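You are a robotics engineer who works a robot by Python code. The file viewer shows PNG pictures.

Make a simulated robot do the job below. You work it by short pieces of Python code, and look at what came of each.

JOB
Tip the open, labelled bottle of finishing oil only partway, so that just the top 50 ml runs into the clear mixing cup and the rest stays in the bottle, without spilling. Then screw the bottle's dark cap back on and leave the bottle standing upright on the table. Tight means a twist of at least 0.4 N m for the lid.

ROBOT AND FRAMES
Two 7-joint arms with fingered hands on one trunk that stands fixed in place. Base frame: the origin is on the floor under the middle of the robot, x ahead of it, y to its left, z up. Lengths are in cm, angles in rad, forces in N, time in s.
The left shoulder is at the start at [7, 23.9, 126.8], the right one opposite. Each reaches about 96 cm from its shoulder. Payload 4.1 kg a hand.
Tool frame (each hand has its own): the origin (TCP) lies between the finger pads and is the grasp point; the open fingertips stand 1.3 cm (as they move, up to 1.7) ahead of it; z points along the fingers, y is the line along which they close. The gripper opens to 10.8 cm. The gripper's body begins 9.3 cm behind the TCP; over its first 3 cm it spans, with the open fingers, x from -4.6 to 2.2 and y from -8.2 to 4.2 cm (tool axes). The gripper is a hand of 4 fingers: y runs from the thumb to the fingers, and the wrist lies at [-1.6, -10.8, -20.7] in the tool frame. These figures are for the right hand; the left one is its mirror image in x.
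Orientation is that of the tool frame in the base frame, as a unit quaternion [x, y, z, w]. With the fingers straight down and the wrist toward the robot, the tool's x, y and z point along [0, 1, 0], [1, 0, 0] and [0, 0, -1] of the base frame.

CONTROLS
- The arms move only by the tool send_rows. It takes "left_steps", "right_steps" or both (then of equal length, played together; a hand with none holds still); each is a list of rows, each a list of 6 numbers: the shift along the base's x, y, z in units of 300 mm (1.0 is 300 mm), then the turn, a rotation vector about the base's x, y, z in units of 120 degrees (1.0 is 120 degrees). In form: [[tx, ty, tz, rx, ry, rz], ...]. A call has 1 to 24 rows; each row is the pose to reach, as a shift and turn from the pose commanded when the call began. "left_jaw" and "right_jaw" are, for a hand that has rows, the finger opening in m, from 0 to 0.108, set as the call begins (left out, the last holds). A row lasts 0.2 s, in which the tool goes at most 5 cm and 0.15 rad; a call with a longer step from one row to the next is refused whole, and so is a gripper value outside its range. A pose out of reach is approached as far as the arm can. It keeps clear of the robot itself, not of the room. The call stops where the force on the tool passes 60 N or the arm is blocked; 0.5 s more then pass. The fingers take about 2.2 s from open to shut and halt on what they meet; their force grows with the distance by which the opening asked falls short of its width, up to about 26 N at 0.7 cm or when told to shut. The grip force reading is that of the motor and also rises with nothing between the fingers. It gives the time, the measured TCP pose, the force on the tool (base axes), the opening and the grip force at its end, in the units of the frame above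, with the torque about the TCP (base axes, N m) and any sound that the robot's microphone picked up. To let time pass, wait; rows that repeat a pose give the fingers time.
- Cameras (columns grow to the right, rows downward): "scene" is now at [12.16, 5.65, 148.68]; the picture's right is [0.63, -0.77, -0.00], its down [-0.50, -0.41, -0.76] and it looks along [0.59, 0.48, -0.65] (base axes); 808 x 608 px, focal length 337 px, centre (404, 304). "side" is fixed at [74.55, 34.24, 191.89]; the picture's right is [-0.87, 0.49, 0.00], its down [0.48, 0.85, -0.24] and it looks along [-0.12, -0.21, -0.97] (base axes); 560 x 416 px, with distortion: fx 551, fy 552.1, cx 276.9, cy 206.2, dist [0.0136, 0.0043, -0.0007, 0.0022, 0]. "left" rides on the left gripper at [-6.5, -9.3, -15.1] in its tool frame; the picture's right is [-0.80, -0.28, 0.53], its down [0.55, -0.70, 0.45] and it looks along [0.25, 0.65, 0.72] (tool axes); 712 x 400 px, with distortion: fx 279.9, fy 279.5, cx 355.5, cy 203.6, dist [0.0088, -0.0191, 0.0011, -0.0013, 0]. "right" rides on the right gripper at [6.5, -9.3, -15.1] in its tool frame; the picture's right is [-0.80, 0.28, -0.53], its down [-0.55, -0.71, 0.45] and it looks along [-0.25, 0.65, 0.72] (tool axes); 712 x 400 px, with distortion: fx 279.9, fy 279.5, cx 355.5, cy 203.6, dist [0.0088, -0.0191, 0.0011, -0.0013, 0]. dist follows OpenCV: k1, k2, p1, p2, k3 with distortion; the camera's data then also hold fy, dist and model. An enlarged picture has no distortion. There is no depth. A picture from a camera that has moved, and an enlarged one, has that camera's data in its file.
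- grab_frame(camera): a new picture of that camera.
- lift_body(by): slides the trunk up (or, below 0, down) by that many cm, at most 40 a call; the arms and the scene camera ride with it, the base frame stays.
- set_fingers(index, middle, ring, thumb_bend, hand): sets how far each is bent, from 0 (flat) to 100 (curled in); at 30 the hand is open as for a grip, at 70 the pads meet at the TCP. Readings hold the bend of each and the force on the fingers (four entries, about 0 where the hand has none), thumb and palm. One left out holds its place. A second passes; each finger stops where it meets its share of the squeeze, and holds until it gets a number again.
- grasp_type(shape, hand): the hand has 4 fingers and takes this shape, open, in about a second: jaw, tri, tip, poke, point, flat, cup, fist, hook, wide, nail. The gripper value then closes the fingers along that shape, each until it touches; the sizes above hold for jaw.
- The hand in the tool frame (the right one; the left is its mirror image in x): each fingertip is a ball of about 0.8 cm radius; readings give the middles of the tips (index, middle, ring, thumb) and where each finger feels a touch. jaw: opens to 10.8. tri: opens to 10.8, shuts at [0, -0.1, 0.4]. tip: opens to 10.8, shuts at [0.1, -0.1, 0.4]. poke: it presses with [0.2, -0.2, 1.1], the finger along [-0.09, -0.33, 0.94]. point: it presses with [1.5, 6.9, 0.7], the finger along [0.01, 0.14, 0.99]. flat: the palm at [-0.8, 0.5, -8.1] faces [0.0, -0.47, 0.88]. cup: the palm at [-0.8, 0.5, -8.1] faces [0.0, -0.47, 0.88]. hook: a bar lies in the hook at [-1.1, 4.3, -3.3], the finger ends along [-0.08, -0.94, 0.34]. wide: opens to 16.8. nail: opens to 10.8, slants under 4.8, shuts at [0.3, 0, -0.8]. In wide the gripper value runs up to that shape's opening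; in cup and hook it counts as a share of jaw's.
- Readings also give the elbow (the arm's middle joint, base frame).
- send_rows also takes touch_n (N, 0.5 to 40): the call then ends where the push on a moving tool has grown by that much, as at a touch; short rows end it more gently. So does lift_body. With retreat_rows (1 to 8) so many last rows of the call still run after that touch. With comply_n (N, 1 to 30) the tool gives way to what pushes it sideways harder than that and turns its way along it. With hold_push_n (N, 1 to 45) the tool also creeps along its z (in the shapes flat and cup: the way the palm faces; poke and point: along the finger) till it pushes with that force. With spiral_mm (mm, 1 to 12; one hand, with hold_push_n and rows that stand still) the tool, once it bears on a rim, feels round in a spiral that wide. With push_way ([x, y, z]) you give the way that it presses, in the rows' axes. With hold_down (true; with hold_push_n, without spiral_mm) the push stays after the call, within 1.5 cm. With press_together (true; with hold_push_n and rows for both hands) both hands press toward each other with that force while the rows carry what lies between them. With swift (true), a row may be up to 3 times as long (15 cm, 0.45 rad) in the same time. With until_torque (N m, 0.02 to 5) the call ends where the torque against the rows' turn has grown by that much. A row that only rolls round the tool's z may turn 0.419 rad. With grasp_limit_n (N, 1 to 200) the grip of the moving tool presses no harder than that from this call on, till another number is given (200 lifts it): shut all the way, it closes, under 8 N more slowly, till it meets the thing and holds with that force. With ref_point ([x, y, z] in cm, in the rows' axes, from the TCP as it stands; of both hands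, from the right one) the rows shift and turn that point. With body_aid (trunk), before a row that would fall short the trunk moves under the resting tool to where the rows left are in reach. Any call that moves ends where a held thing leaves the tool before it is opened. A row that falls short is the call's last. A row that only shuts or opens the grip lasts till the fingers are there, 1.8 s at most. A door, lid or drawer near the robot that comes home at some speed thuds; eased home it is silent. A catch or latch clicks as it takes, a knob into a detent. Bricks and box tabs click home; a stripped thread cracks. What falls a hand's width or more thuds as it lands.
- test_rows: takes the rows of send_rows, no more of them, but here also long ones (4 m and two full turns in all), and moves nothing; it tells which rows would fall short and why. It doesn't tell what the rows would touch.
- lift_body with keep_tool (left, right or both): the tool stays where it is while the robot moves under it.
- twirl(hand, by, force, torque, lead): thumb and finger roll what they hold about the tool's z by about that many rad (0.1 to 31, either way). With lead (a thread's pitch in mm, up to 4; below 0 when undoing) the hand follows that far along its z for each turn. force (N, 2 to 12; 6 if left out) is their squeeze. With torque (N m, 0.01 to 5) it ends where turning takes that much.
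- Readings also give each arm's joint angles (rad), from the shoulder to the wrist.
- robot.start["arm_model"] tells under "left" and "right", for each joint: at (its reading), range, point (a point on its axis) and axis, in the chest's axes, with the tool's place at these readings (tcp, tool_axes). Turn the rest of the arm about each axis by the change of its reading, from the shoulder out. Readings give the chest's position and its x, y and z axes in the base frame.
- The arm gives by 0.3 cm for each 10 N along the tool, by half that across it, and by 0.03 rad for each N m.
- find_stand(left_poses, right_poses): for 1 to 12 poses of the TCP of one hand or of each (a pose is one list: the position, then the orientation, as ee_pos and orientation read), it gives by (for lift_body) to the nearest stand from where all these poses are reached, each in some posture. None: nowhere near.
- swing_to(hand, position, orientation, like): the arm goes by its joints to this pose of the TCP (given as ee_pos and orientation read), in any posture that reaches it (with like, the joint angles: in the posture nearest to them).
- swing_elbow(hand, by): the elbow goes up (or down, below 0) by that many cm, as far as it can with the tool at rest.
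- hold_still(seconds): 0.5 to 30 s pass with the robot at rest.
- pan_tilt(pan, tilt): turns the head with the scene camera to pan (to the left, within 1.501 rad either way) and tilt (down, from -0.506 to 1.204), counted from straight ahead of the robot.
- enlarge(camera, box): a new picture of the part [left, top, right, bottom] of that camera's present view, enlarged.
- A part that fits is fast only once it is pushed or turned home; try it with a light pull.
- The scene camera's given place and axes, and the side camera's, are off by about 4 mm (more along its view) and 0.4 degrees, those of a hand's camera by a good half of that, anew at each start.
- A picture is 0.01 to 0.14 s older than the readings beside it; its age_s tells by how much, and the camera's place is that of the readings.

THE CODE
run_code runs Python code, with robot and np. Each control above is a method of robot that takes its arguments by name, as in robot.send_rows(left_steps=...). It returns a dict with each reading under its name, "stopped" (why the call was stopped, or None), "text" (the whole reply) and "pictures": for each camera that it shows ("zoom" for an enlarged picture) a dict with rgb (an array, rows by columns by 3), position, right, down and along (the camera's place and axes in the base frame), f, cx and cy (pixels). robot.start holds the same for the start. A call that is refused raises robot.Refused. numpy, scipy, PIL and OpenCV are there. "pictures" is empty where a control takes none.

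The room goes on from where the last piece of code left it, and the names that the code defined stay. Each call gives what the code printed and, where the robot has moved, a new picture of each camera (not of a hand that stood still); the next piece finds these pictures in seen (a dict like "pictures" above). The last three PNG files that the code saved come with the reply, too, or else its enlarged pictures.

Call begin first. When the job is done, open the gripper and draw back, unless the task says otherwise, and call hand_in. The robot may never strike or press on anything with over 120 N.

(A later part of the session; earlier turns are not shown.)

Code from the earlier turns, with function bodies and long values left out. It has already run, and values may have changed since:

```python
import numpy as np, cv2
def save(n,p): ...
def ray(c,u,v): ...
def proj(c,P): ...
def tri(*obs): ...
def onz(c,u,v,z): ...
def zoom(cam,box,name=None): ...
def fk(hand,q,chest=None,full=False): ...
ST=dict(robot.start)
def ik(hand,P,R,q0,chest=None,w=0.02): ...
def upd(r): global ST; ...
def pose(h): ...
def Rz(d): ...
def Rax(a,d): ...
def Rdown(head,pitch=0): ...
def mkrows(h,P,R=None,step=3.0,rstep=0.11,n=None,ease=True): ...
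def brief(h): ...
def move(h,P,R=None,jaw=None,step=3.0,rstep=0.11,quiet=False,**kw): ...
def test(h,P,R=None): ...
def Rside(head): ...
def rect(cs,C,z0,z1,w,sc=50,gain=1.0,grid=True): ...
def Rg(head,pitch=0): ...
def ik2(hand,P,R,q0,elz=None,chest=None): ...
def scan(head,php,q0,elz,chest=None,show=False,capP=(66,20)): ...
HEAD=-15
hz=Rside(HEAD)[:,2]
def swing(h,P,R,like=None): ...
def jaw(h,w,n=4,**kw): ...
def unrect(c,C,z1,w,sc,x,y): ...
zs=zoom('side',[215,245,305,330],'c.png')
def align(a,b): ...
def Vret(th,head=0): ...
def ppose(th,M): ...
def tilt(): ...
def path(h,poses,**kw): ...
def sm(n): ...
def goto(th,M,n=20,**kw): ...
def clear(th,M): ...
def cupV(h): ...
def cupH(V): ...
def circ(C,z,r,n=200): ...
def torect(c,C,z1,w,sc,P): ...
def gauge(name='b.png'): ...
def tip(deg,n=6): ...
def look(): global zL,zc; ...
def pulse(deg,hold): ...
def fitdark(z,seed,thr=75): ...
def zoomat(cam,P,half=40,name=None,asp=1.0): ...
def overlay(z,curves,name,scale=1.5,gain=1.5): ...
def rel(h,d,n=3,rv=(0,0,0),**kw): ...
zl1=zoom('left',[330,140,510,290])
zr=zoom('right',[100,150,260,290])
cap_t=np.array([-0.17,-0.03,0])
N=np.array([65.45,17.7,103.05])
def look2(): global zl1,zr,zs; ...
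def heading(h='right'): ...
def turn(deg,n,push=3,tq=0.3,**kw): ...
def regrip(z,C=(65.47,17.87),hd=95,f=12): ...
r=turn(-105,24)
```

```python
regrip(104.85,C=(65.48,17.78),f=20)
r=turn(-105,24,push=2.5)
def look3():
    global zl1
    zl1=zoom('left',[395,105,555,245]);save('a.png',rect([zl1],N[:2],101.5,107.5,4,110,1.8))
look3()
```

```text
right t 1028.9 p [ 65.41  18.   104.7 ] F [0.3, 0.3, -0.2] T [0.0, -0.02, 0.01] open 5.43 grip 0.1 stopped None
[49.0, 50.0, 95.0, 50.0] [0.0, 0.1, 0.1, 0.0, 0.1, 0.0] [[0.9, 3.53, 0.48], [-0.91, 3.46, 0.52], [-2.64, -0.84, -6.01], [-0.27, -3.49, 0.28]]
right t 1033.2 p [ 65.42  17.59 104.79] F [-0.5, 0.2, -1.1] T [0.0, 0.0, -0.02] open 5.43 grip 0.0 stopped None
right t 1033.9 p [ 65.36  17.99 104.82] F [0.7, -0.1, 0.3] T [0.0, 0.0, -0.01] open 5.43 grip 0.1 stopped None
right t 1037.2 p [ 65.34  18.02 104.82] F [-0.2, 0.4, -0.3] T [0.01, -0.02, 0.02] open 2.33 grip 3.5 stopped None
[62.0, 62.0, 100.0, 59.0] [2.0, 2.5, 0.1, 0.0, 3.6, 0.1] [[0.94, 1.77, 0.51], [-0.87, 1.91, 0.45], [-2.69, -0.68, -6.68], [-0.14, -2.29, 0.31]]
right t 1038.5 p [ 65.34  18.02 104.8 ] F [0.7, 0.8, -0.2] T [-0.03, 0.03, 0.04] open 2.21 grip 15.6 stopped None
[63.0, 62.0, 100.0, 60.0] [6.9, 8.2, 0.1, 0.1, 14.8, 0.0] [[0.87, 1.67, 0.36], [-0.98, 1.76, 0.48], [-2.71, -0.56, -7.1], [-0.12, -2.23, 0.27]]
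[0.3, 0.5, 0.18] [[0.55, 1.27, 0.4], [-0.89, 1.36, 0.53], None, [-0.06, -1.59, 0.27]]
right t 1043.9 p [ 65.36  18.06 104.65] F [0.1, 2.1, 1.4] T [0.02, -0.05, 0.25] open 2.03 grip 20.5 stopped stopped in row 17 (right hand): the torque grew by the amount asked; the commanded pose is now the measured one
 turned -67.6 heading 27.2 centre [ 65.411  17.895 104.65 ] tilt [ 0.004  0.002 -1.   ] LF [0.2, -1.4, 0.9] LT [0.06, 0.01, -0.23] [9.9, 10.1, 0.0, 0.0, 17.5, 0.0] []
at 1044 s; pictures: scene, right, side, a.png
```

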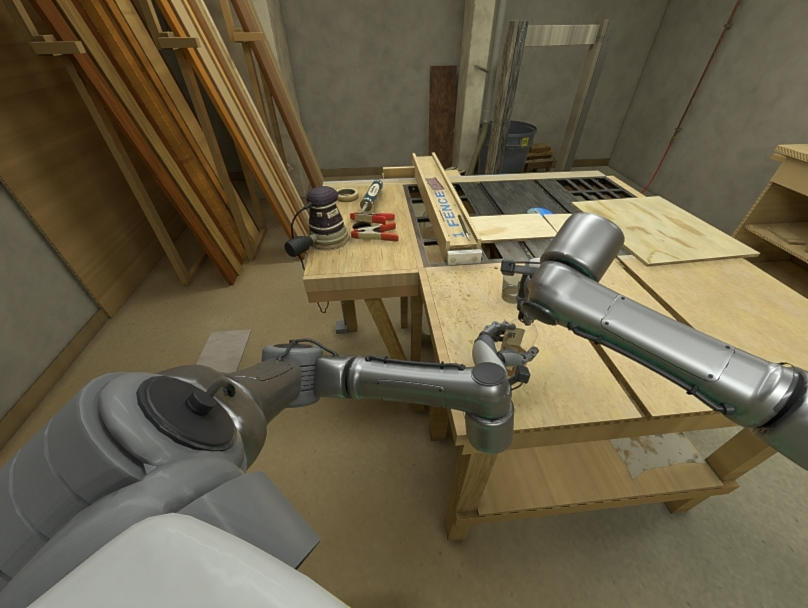

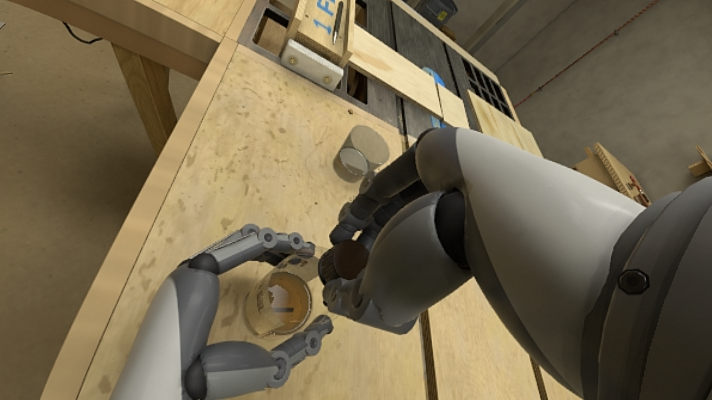

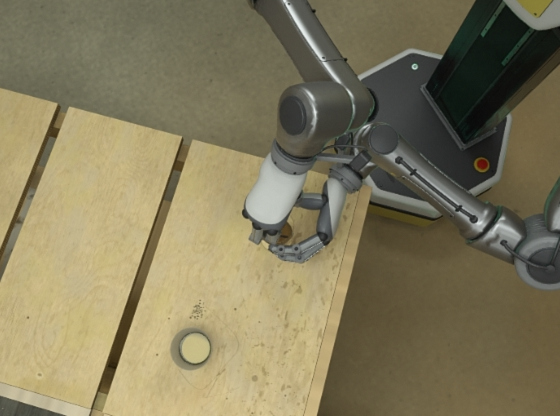

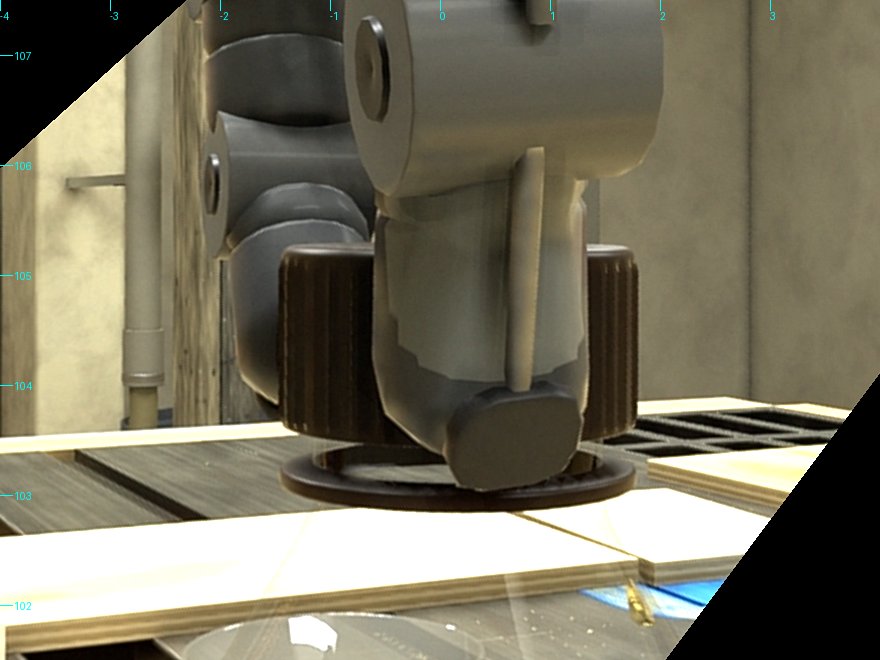

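```python
r=jaw('right',0.0,4,grasp_limit_n=26)
def tz():
    v=[]
    for i in range(3):
        r=upd(robot.hold_still(seconds=0.5));v.append((r['right_ft_torque'][2],r['left_ft_torque'][2]))
    return np.mean(v,0)
print(tz())
for i in range(9):
    p,R=pose('right')
    r=upd(robot.send_rows(right_steps=[[0,0,0,0,0,-3/120*s] for s in (0.33,0.67,1)],ref_point=(R@cap_t).tolist()))
    t=tz();print(i,round(heading(),1),t,ST['right_wrist_force'],ST['right_finger forces'],ST['right_opening'],r['stopped'],[l for l in r['text'].split('\n') if 'sound' in l.lower()])
    if t[0]>0.53 or r['stopped']:break
look3()
```

```text
right t 1045.2 p [ 65.34  18.08 104.64] F [0.3, -0.3, 0.4] T [0.01, -0.03, 0.26] open 1.84 grip 25.7 stopped None
[64.0, 62.0, 100.0, 59.0] [12.9, 13.5, 0.0, 0.0, 23.8, 0.0] [[0.99, 1.52, 0.35], [-0.88, 1.82, 0.55], [-2.71, -0.56, -7.1], [-0.12, -2.23, 0.27]]
[ 0.183 -0.167]
0 24.2 [ 0.287 -0.307] [0.9, 0.4, 0.9] [12.5, 14.2, 0.1, 0.1, 24.3, 0.0] 1.83 None []
1 21.3 [ 0.35  -0.347] [-0.2, -1.6, 0.5] [12.8, 14.6, 0.1, 0.0, 25.6, 0.1] 1.83 None []
2 18.6 [ 0.403 -0.427] [-0.6, 0.3, 0.4] [13.8, 12.0, 0.0, 0.0, 24.5, 0.1] 1.85 None []
3 15.5 [ 0.403 -0.437] [-1.5, 0.3, 0.0] [13.1, 13.3, 0.0, 0.0, 23.8, 0.1] 1.85 None []
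4 12.2 [ 0.19  -0.177] [0.6, 3.3, 0.5] [11.8, 15.7, 0.0, 0.0, 21.7, 0.0] 1.82 None []
5 9.1 [ 0.137 -0.117] [-0.4, 1.9, 0.3] [13.7, 20.8, 0.0, 0.1, 25.1, 0.0] 1.88 None []
6 6.3 [ 0.357 -0.283] [0.3, 3.9, 0.3] [8.5, 15.9, 0.1, 0.1, 22.0, 0.0] 1.89 None []
7 3.2 [ 0.313 -0.27 ] [0.4, 4.0, -0.3] [7.3, 17.1, 0.1, 0.1, 20.9, 0.1] 1.93 None []
8 -0.5 [0.027 0.03 ] [2.1, 3.0, 1.3] [0.1, 0.0, 0.0, 0.0, 0.0, 0.0] 0.38 None []
at 1071 s; pictures: scene, right, side, a.png
```

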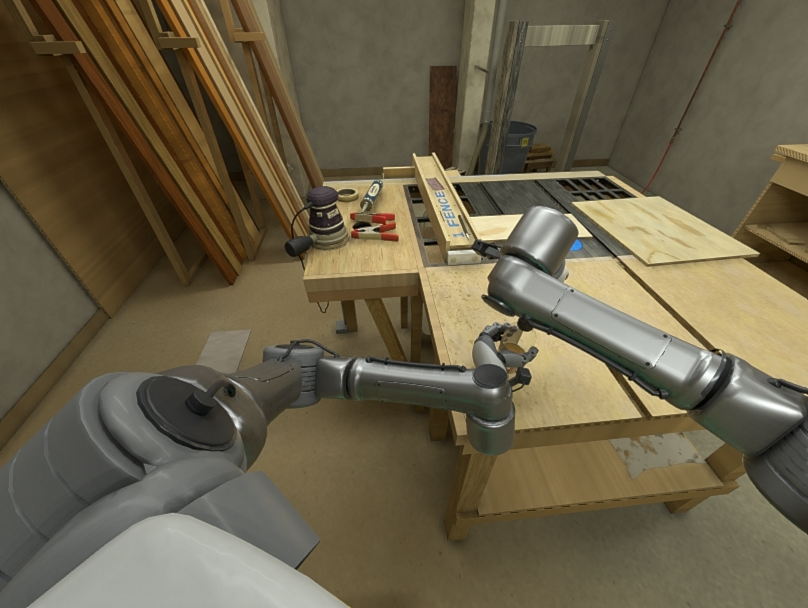

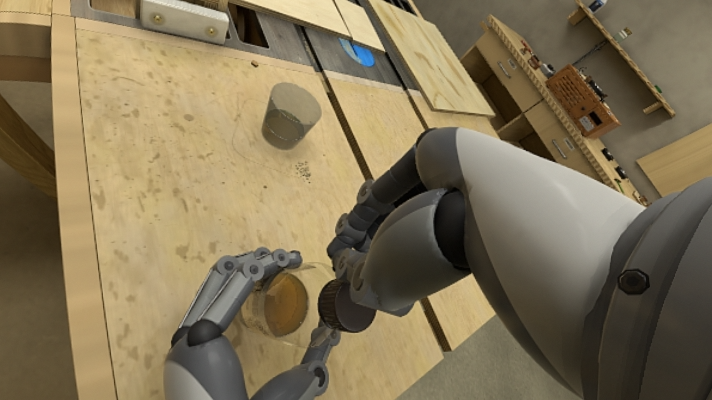

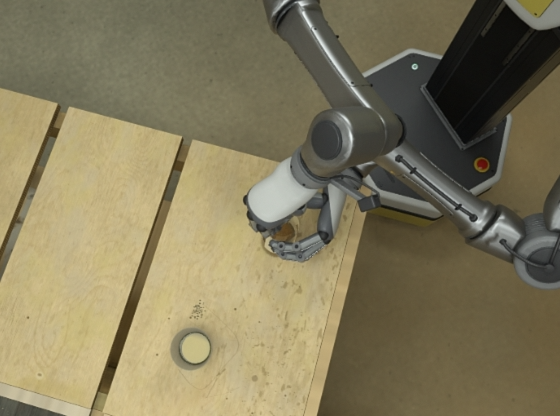

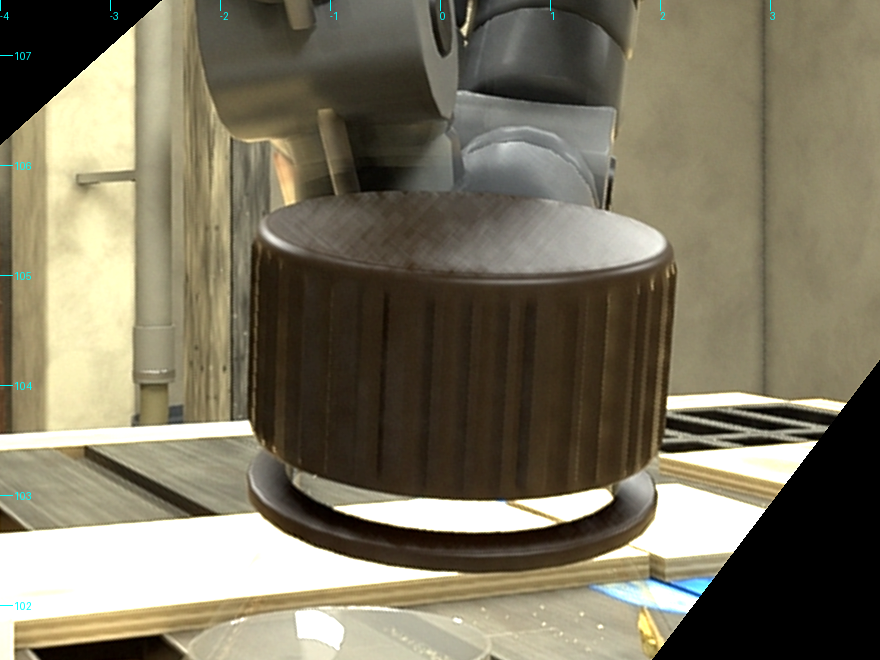

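```python
r=upd(robot.hold_still(seconds=2));print(r['text'])
zoom('right',[220,200,440,380],'a.png');zoom('left',[230,110,560,400],'b.png');zoom('scene',[470,290,570,380],'c.png');
```

```text
clock: 1072.6
left_ee_pos: [66.37, 18.3, 96.55]
left_orientation: [0.112, 0.765, -0.076, 0.629]
left_wrist_force: [-0.1, 1.4, 3.8]
left_mean force: [-3.8, -1.86, 2.22]
left_ft_torque: [0.06, 0.05, -0.03]
left_opening: 4.18
left_gripper_force: 24.7
left_shape: jaw
left_bend: [63.0, 58.0, 53.0, 53.0]
left_finger forces: [6.3, 7.5, 6.0, 0.0, 20.5, 0.1]
left_fingertips: [[-0.83, 1.94, 0.35], [0.88, 2.52, 0.31], [2.72, 3.04, 0.0], [0.3, -3.31, 0.19]]
left_touch: [[-0.84, 1.71, -0.34], [1.12, 2.17, -0.03], [2.71, 2.52, -0.1], [0.33, -3.12, -0.56]]
left_joint angles: [0.527, 0.663, -0.888, 2.046, 2.55, 1.574, -0.325]
left_elbow: [28.5, 43.55, 101.44]
right_ee_pos: [65.57, 18.15, 104.74]
right_orientation: [0.71, 0.704, -0.001, 0.002]
right_wrist_force: [1.0, 0.3, -0.8]
right_mean force: [2.67, 2.19, 0.53]
right_ft_torque: [0.02, 0.02, 0.0]
right_opening: 0.0
right_gripper_force: 26.0
right_shape: tri
right_bend: [68.0, 75.0, 100.0, 74.0]
right_finger forces: [0.0, 0.0, 0.0, 0.0, 0.1, 0.0]
right_fingertips: [[1.09, 0.72, 0.54], [-1.15, -0.96, -0.18], [-2.77, -0.43, -7.08], [0.26, 0.49, 0.0]]
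right_joint angles: [1.353, 0.113, -1.173, 1.473, 0.639, -1.653, 1.503]
right_elbow: [45.35, -16.0, 119.0]
trunk travel left (down, up): [-77.7, 16.3]
chest position: [0.42, 0.17, 126.91]
chest axes: [[1.0, 0.0, -0.0037], [0.0, 1.0, -0.0015], [0.0037, 0.0015, 1.0]]
head pan, tilt: [0.684, 0.705]
at 1075 s; pictures: scene, right, left, side, a.png, b.png, c.png
```

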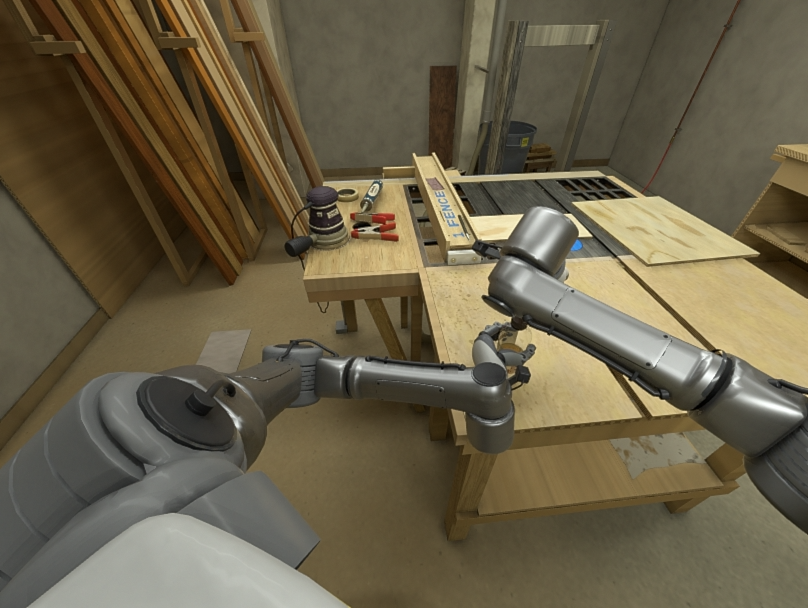

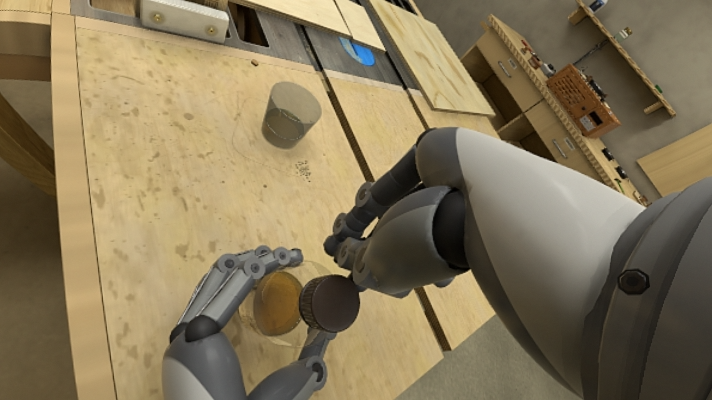

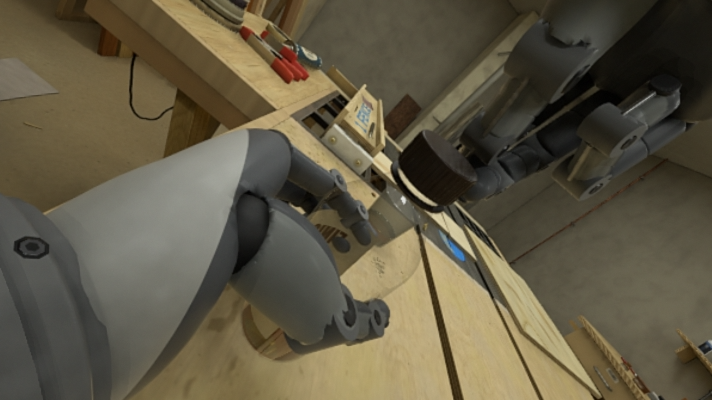

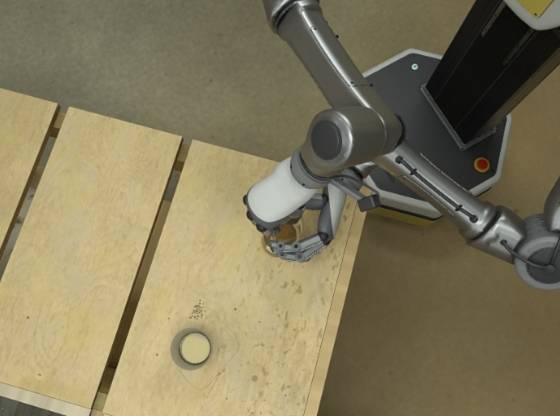

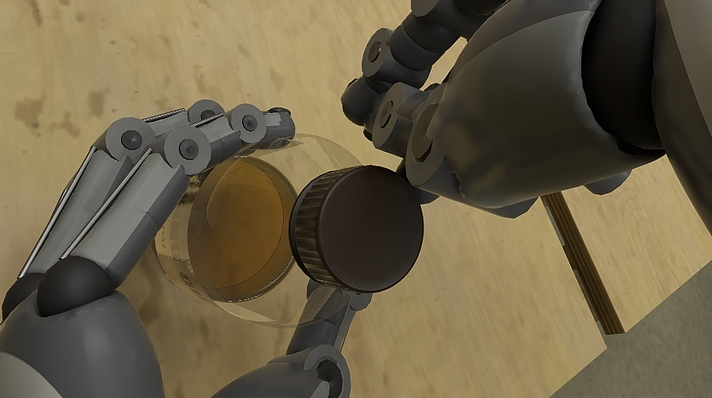

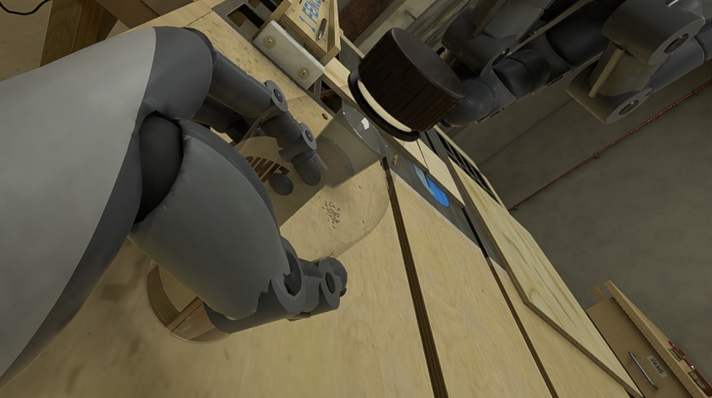

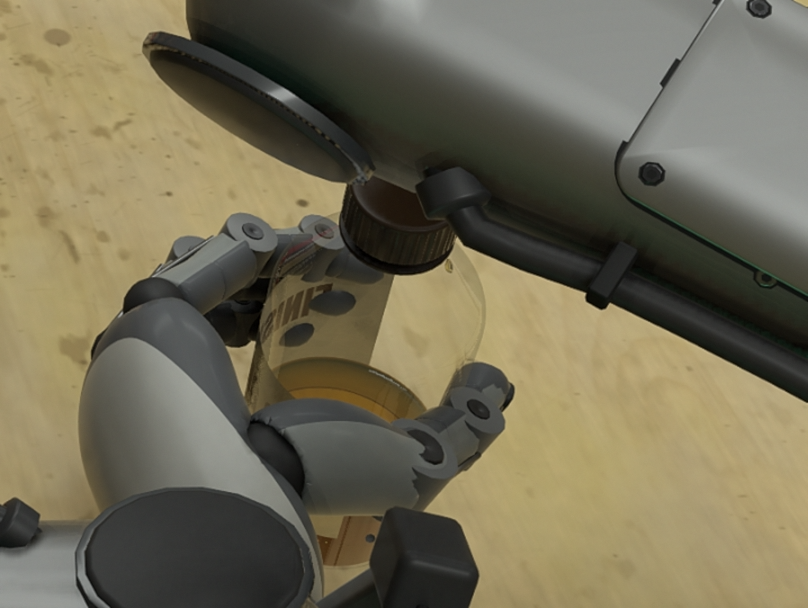

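```python
print([k for k in r.keys()])
r=rel('right',[2,0,1.5],4)
r=rel('right',[3,-5,6],6,right_jaw=0.06)
r=move('right',[72,2,108],Rdown(60),step=1.5)
r=upd(robot.hold_still(seconds=2));print(r['left_mean force'],r['left_ft_torque'],ST['left_finger forces'],ST['left_fingertips'],ST['left_touch'])
```

```text
['stopped', 'text', 'clock', 'left_ee_pos', 'left_orientation', 'left_wrist_force', 'left_mean force', 'left_ft_torque', 'left_opening', 'left_gripper_force', 'left_shape', 'left_bend', 'left_finger forces', 'left_fingertips', 'left_touch', 'left_joint angles', 'left_elbow', 'right_ee_pos', 'right_orientation', 'right_wrist_force', 'right_mean force', 'right_ft_torque', 'right_opening', 'right_gripper_force', 'right_shape', 'right_bend', 'right_finger forces', 'right_fingertips', 'right_joint angles', 'right_elbow', 'trunk travel left (down, up)', 'chest position', 'chest axes', 'head pan, tilt', 'pictures']
right t 1077.4 p [ 65.48  18.03 104.68] F [0.5, -0.6, 0.0] T [-0.05, 0.03, -0.01] open 0.0 grip 26.0 stopped stopped in row 1 (right hand): the held thing left the tool; the commanded pose is now the measured one
right t 1079.3 p [ 68.43  13.15 110.67] F [0.6, -0.3, 0.5] T [-0.02, 0.02, 0.01] open 5.96 grip 0.1 stopped None
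right t 1082.0 p [ 72.27   1.92 108.19] F [0.6, 0.1, 0.2] T [0.02, -0.01, -0.03] open 6.01 grip 0.1 stopped None
[0.74, 0.33, 1.39] [0.06, 0.0, -0.02] [8.4, 9.9, 5.2, 0.0, 23.4, 0.0] [[-1.02, 1.84, 0.4], [0.84, 2.44, 0.36], [2.7, 3.08, -0.07], [0.3, -3.11, 0.16]] [[-1.06, 2.41, -1.37], [1.17, 2.0, 0.02], [2.72, 2.61, -0.15], [0.33, -2.87, -0.34]]
at 1084 s; pictures: scene, right, side
```

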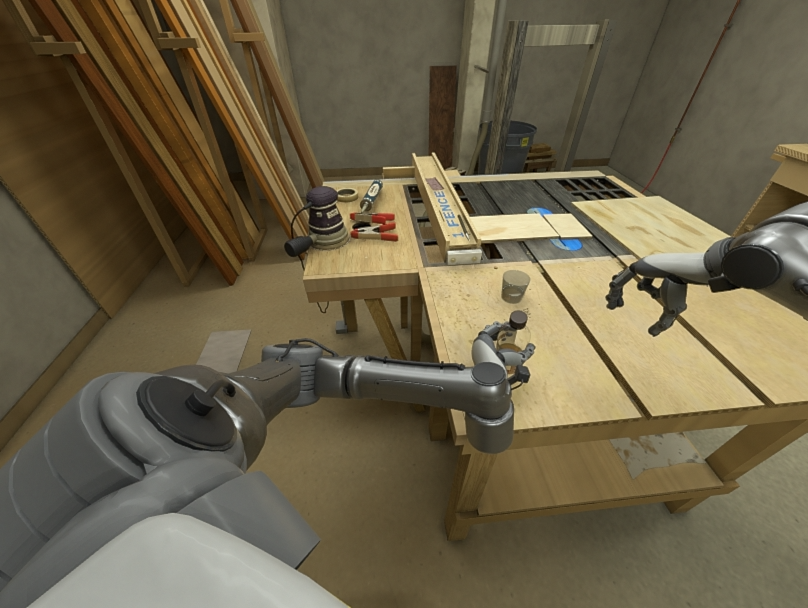

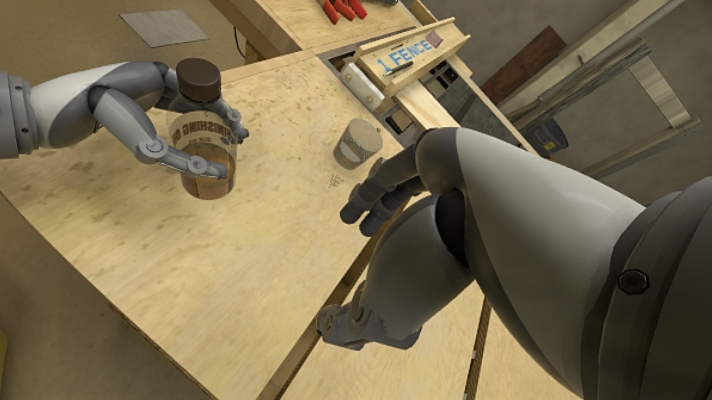

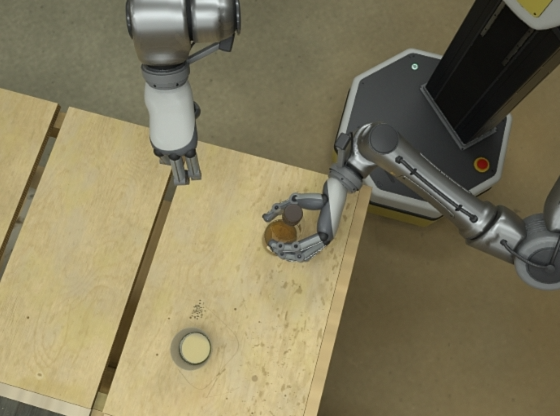

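```python
t1=zoom('right',[130,45,290,210],'a.png');t2=zoom('left',[220,100,520,390],'b.png');t3=zoom('side',[245,190,335,275],'c.png')
```

```text
at 1084 s; pictures: a.png, b.png, c.png
```

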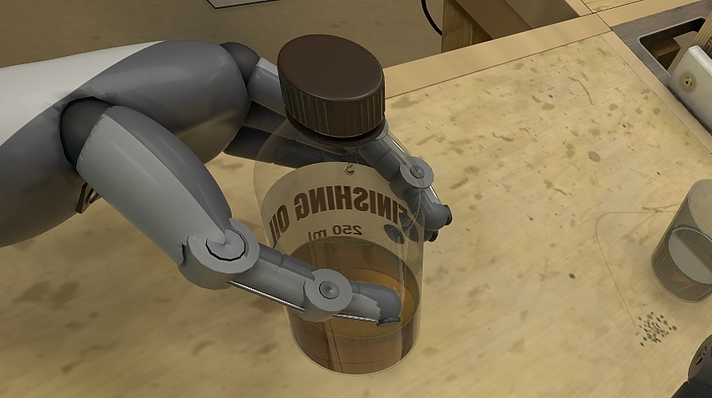

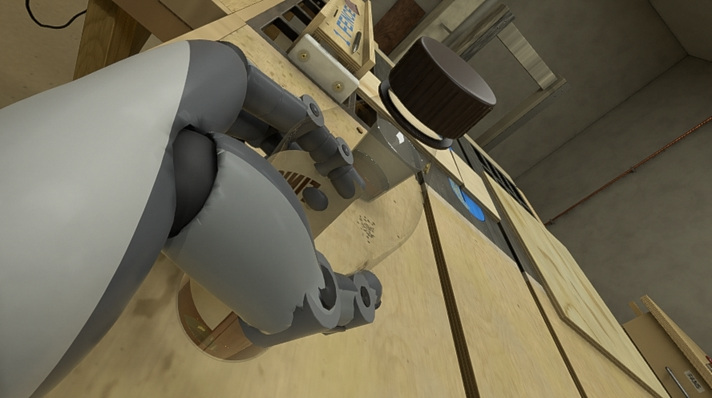

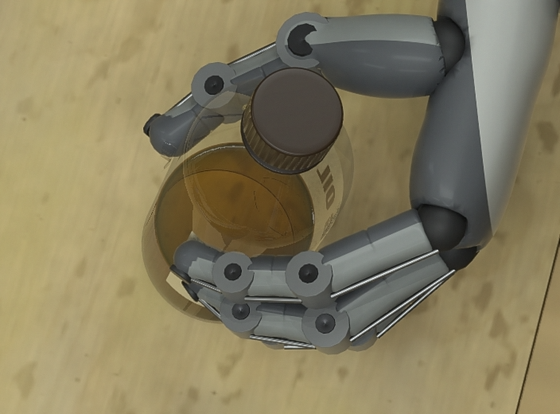

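```python
top=tri((t1,330,68),(t2,458,72),(t3,297,112));bot=tri((t1,353,333),(t2,228,308),(t3,208,254))
print(top,bot);axb=top[0]-bot[0];print(np.linalg.norm(axb));axb/=np.linalg.norm(axb);print(axb,np.degrees(np.arccos(axb[2])))
def circ3(C,a,r,n=60):
    u=np.cross(a,[1,0,0]);u/=np.linalg.norm(u);v=np.cross(a,u);t=np.linspace(0,2*np.pi,n)
    return C+r*(np.outer(np.cos(t),u)+np.outer(np.sin(t),v))
cv=[(circ3(top[0],axb,1.58),(0,255,0)),(circ3(bot[0],axb,3.03),(255,0,0)),(circ3(bot[0]+11*axb,axb,3.03),(0,255,255))]
overlay(t1,cv,'a.png');overlay(t2,cv,'b.png');overlay(t3,cv,'c.png')
```

```text
(array([ 62.32,  18.05, 105.31]), [0.21, 0.16, 0.21]) (array([65.6 , 18.23, 88.19]), [0.44, 0.13, 0.35])
17.432303347521238
[-0.188 -0.01   0.982] 10.861731820891643
at 1084 s; pictures: a.png, b.png, c.png
```

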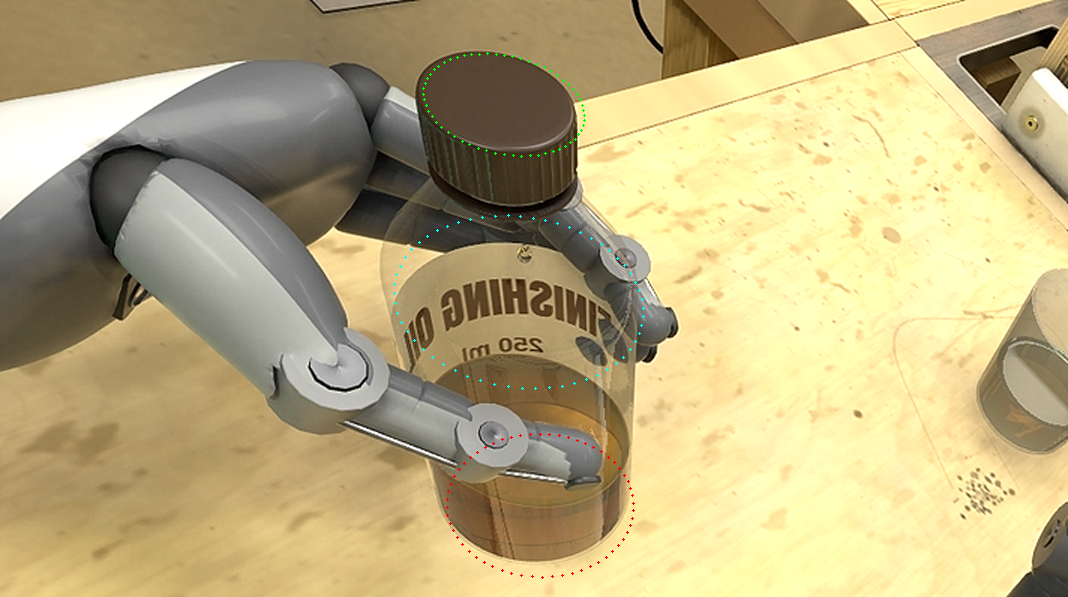

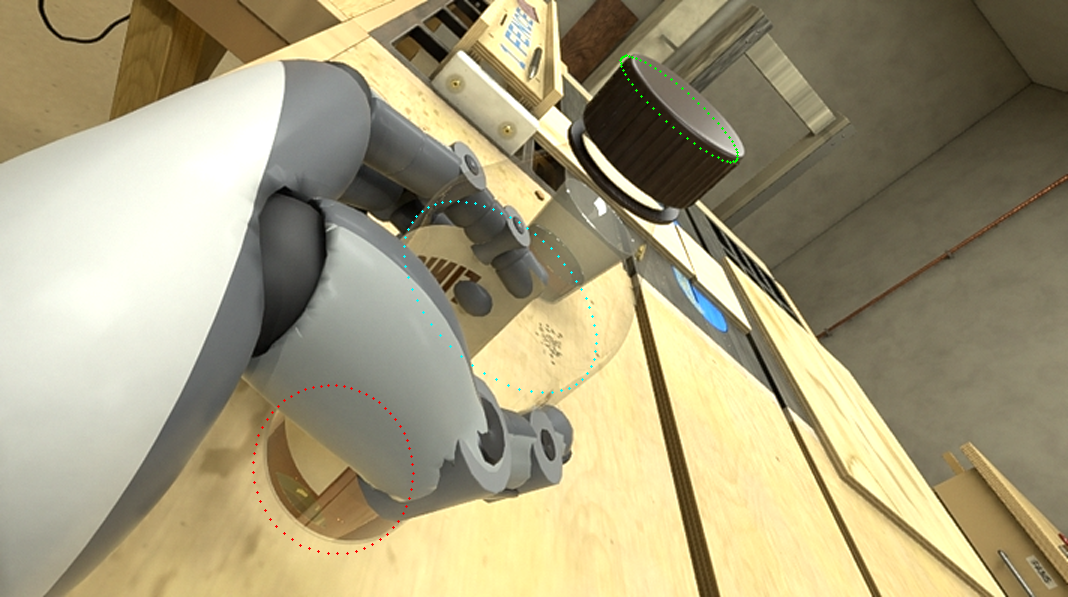

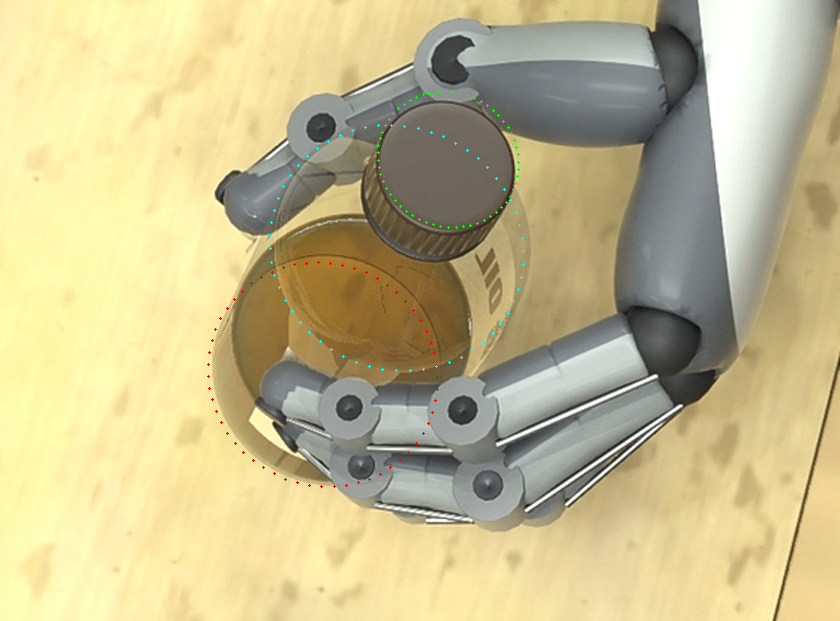

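```python
p,R=pose('left');base=np.array([65.6,18.2,88.55]);T=align(axb,[0,0,1])
r=rel('left',[0,0,1.0],4)
p,R=pose('left');b2_=base+[0,0,1.0]
Pn=np.array([65.5,18.0,89.3])+T@(p-b2_)
test('left',Pn,T@R)
r=move('left',Pn,T@R,step=0.3,rstep=0.02,touch_n=6)
t1=zoom('right',[130,45,290,210]);save('a.png',rect([t1],[65.5,18.0],84,109,5,40,1.4))
t2=zoom('left',[220,100,520,390]);save('b.png',rect([t2],[65.5,18.0],84,109,5,40,1.4))
```

```text
left t 1085.3 p [66.5  18.11 97.61] F [0.4, 1.2, -1.9] T [0.0, 0.0, 0.0] open 3.91 grip 24.9 stopped None
every row is in reach
left fingertips at the last pose, as now bent (base frame): [[68.9, 19.7, 97.7], [68.3, 20.3, 95.9], [67.5, 21.2, 94.4], [67.0, 15.0, 96.8]]
left t 1087.8 p [67.72 18.16 97.09] F [0.4, -0.4, -1.4] T [-0.02, -0.02, 0.02] open 3.79 grip 25.2 stopped None
at 1088 s; pictures: scene, left, side, a.png, b.png
```

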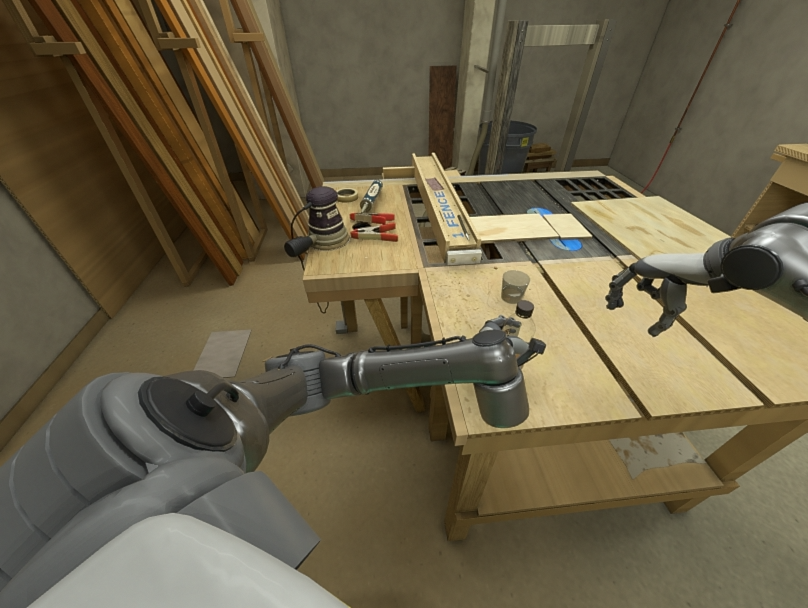

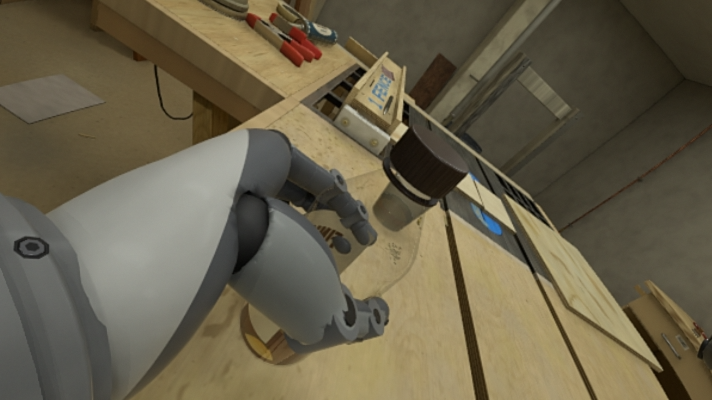

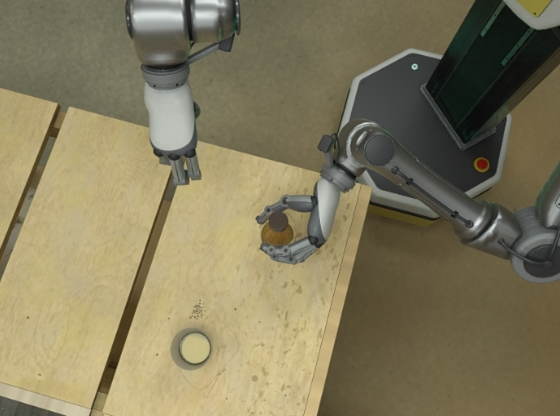

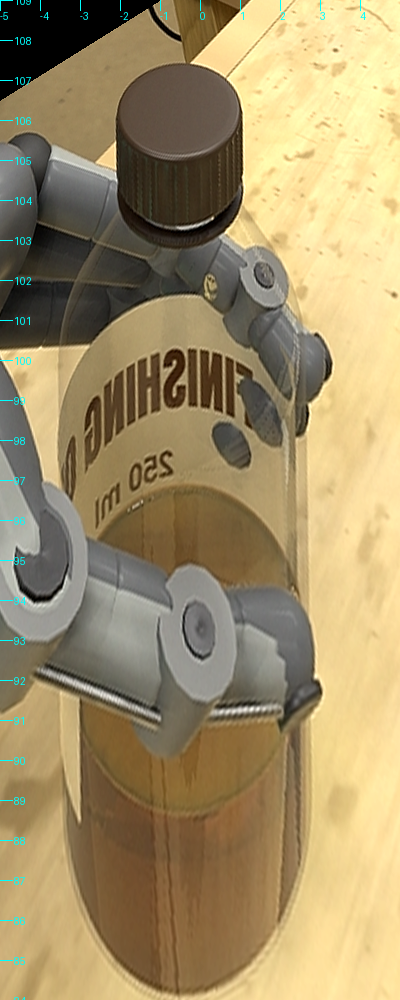

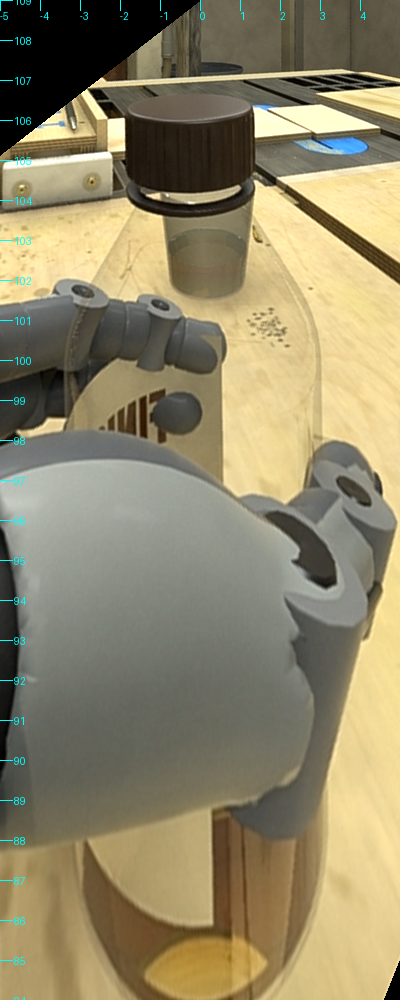

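```python
def extra(r):
    known=('stopped','text','clock','pictures','trunk','chest','head','left','right')
    e={k:v for k,v in r.items() if not k.startswith(known)}
    if e: print('EXTRA',e)
_upd=upd
def upd(r):
    extra(r);return _upd(r)
r=rel('left',[0,0,-2.0],16,touch_n=2.5)
r=rel('left',[0,0,-0.05],2)
r=jaw('left',0.0,5,grasp_limit_n=3)
r=jaw('left',0.1,8)
t3=zoom('side',[230,180,340,285],'c.png')
t1=zoom('right',[130,45,290,210],'a.png');t2=zoom('left',[220,100,520,390],'b.png')
```

```text
left t 1090.4 p [67.78 18.13 96.02] F [0.1, 0.1, 0.6] T [0.06, -0.04, 0.01] open 3.73 grip 24.6 stopped stopped in row 11 (left hand): the force on the tool changed by as much as was asked; the commanded pose now lies on the row's line, as far along as the tool got
left t 1091.3 p [67.78 18.13 96.02] F [-0.1, -0.4, 1.0] T [0.08, -0.02, -0.01] open 3.73 grip 25.1 stopped None
left t 1092.8 p [67.77 18.14 96.04] F [-0.4, -0.7, 2.0] T [0.09, 0.02, 0.02] open 4.02 grip 2.9 stopped None
[62.0, 58.0, 54.0, 53.0] [0.4, 1.8, 1.5, 0.0, 3.5, 0.1] [[-0.8, 1.97, 0.27], [1.0, 2.35, 0.47], [2.69, 3.2, -0.05], [0.33, -3.53, 0.32]]
left t 1095.9 p [67.79 18.12 96.01] F [0.3, -1.0, -1.4] T [0.0, -0.02, -0.01] open 10.0 grip 0.1 stopped None
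[33.0, 33.0, 33.0, 34.0] [0.0, 0.0, 0.0, 0.0, 0.1, 0.1] [[-0.88, 5.82, 0.51], [0.92, 5.84, 0.37], [2.66, 5.74, 0.0], [0.68, -5.76, 0.31]]
at 1096 s; pictures: scene, left, side, c.png, a.png, b.png
```

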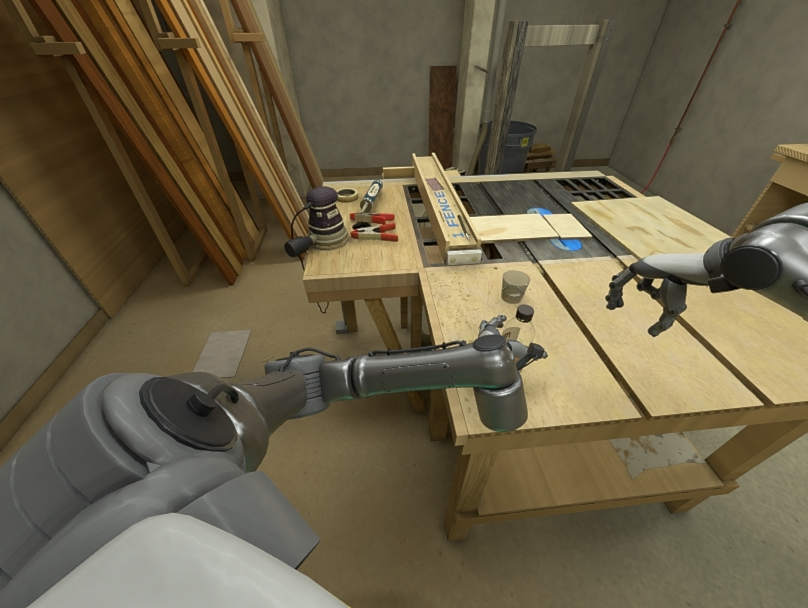

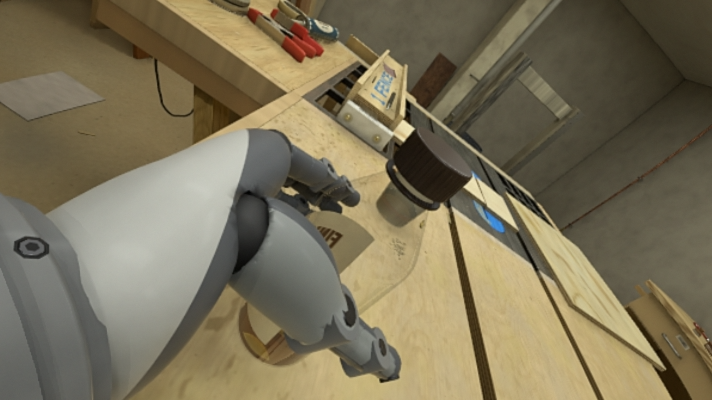

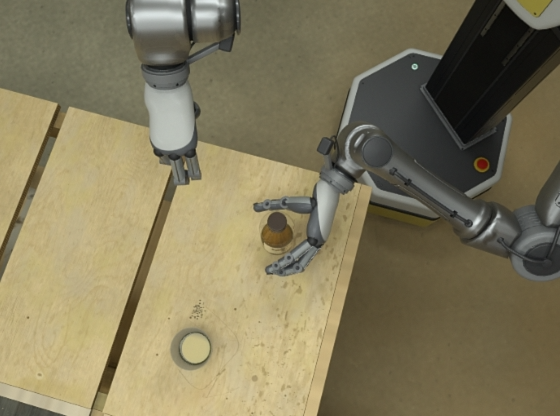

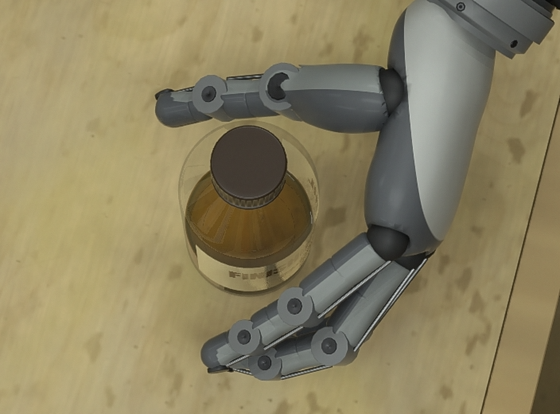

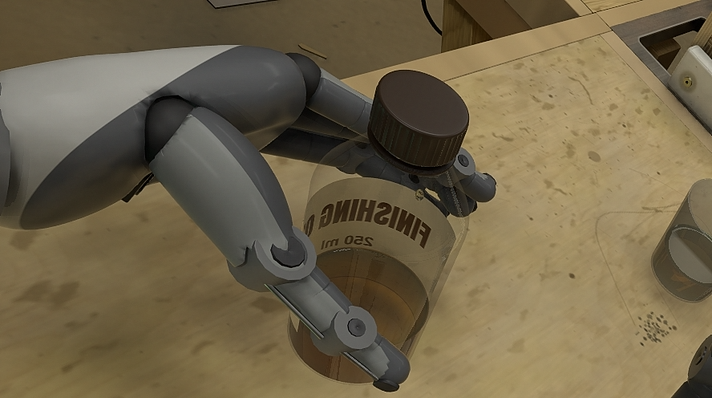

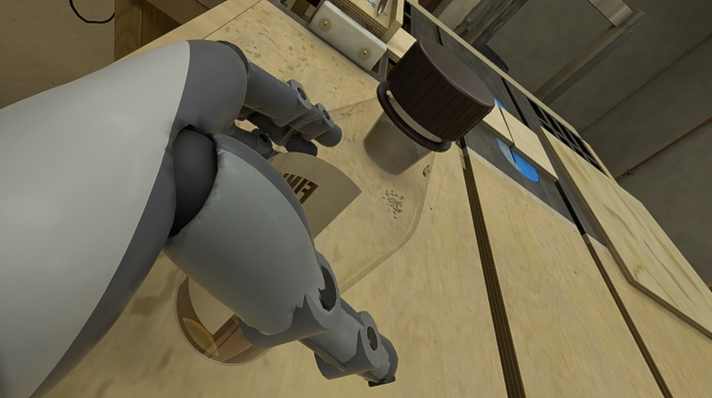

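```python
top=tri((t1,421,103),(t2,458,74),(t3,248,162));print(top)
BC=np.array([top[0][0]+0.05,top[0][1]-0.05,88.0])
Rg2=Rg(HEAD,4)
r=move('left',BC+[0,0,8.8]+2.4*hz,Rg2,step=0.3,rstep=0.025,touch_n=2,jaw=0.108)
r=move('left',BC+[0,0,8.8]+4.0*hz,Rg2,step=0.2,touch_n=2);print(ST['left_finger forces'],ST['left_elbow'])
zoom('side',[225,180,335,285],'a.png')
r=jaw('left',0.0,12,grasp_limit_n=5);print(ST.get('left_touch'),r['left_mean force'])
zoom('side',[225,180,335,285],'b.png');zoom('right',[130,45,290,210],'c.png');
```

```text
(array([ 65.28,  17.86, 105.24]), [0.28, 0.24, 0.25])
left t 1099.0 p [67.66 17.14 96.61] F [0.5, -0.2, -0.2] T [-0.03, 0.01, 0.0] open 10.32 grip 0.0 stopped None
left t 1100.9 p [69.17 16.69 96.97] F [-0.3, -0.1, -0.7] T [-0.02, 0.02, 0.02] open 10.32 grip 0.1 stopped None
[0.0, 0.1, 0.1, 0.1, 0.0, 0.0] [26.43, 39.94, 97.51]
left t 1106.6 p [69.15 16.71 96.95] F [0.2, 0.4, -0.6] T [-0.02, -0.03, -0.03] open 2.77 grip 4.9 stopped None
[56.0, 67.0, 61.0, 59.0] [2.2, 3.5, 0.3, 0.1, 5.9, 0.0] [[-0.86, 2.78, 0.45], [1.08, 1.15, 0.4], [2.72, 2.1, -0.02], [0.14, -1.95, 0.23]]
[[-1.15, 3.35, -4.5], [0.89, 3.36, -4.09], None, [0.02, -2.72, -3.65]] [0.13, 0.0, -0.04]
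at 1107 s; pictures: scene, left, side, a.png, b.png, c.png
```

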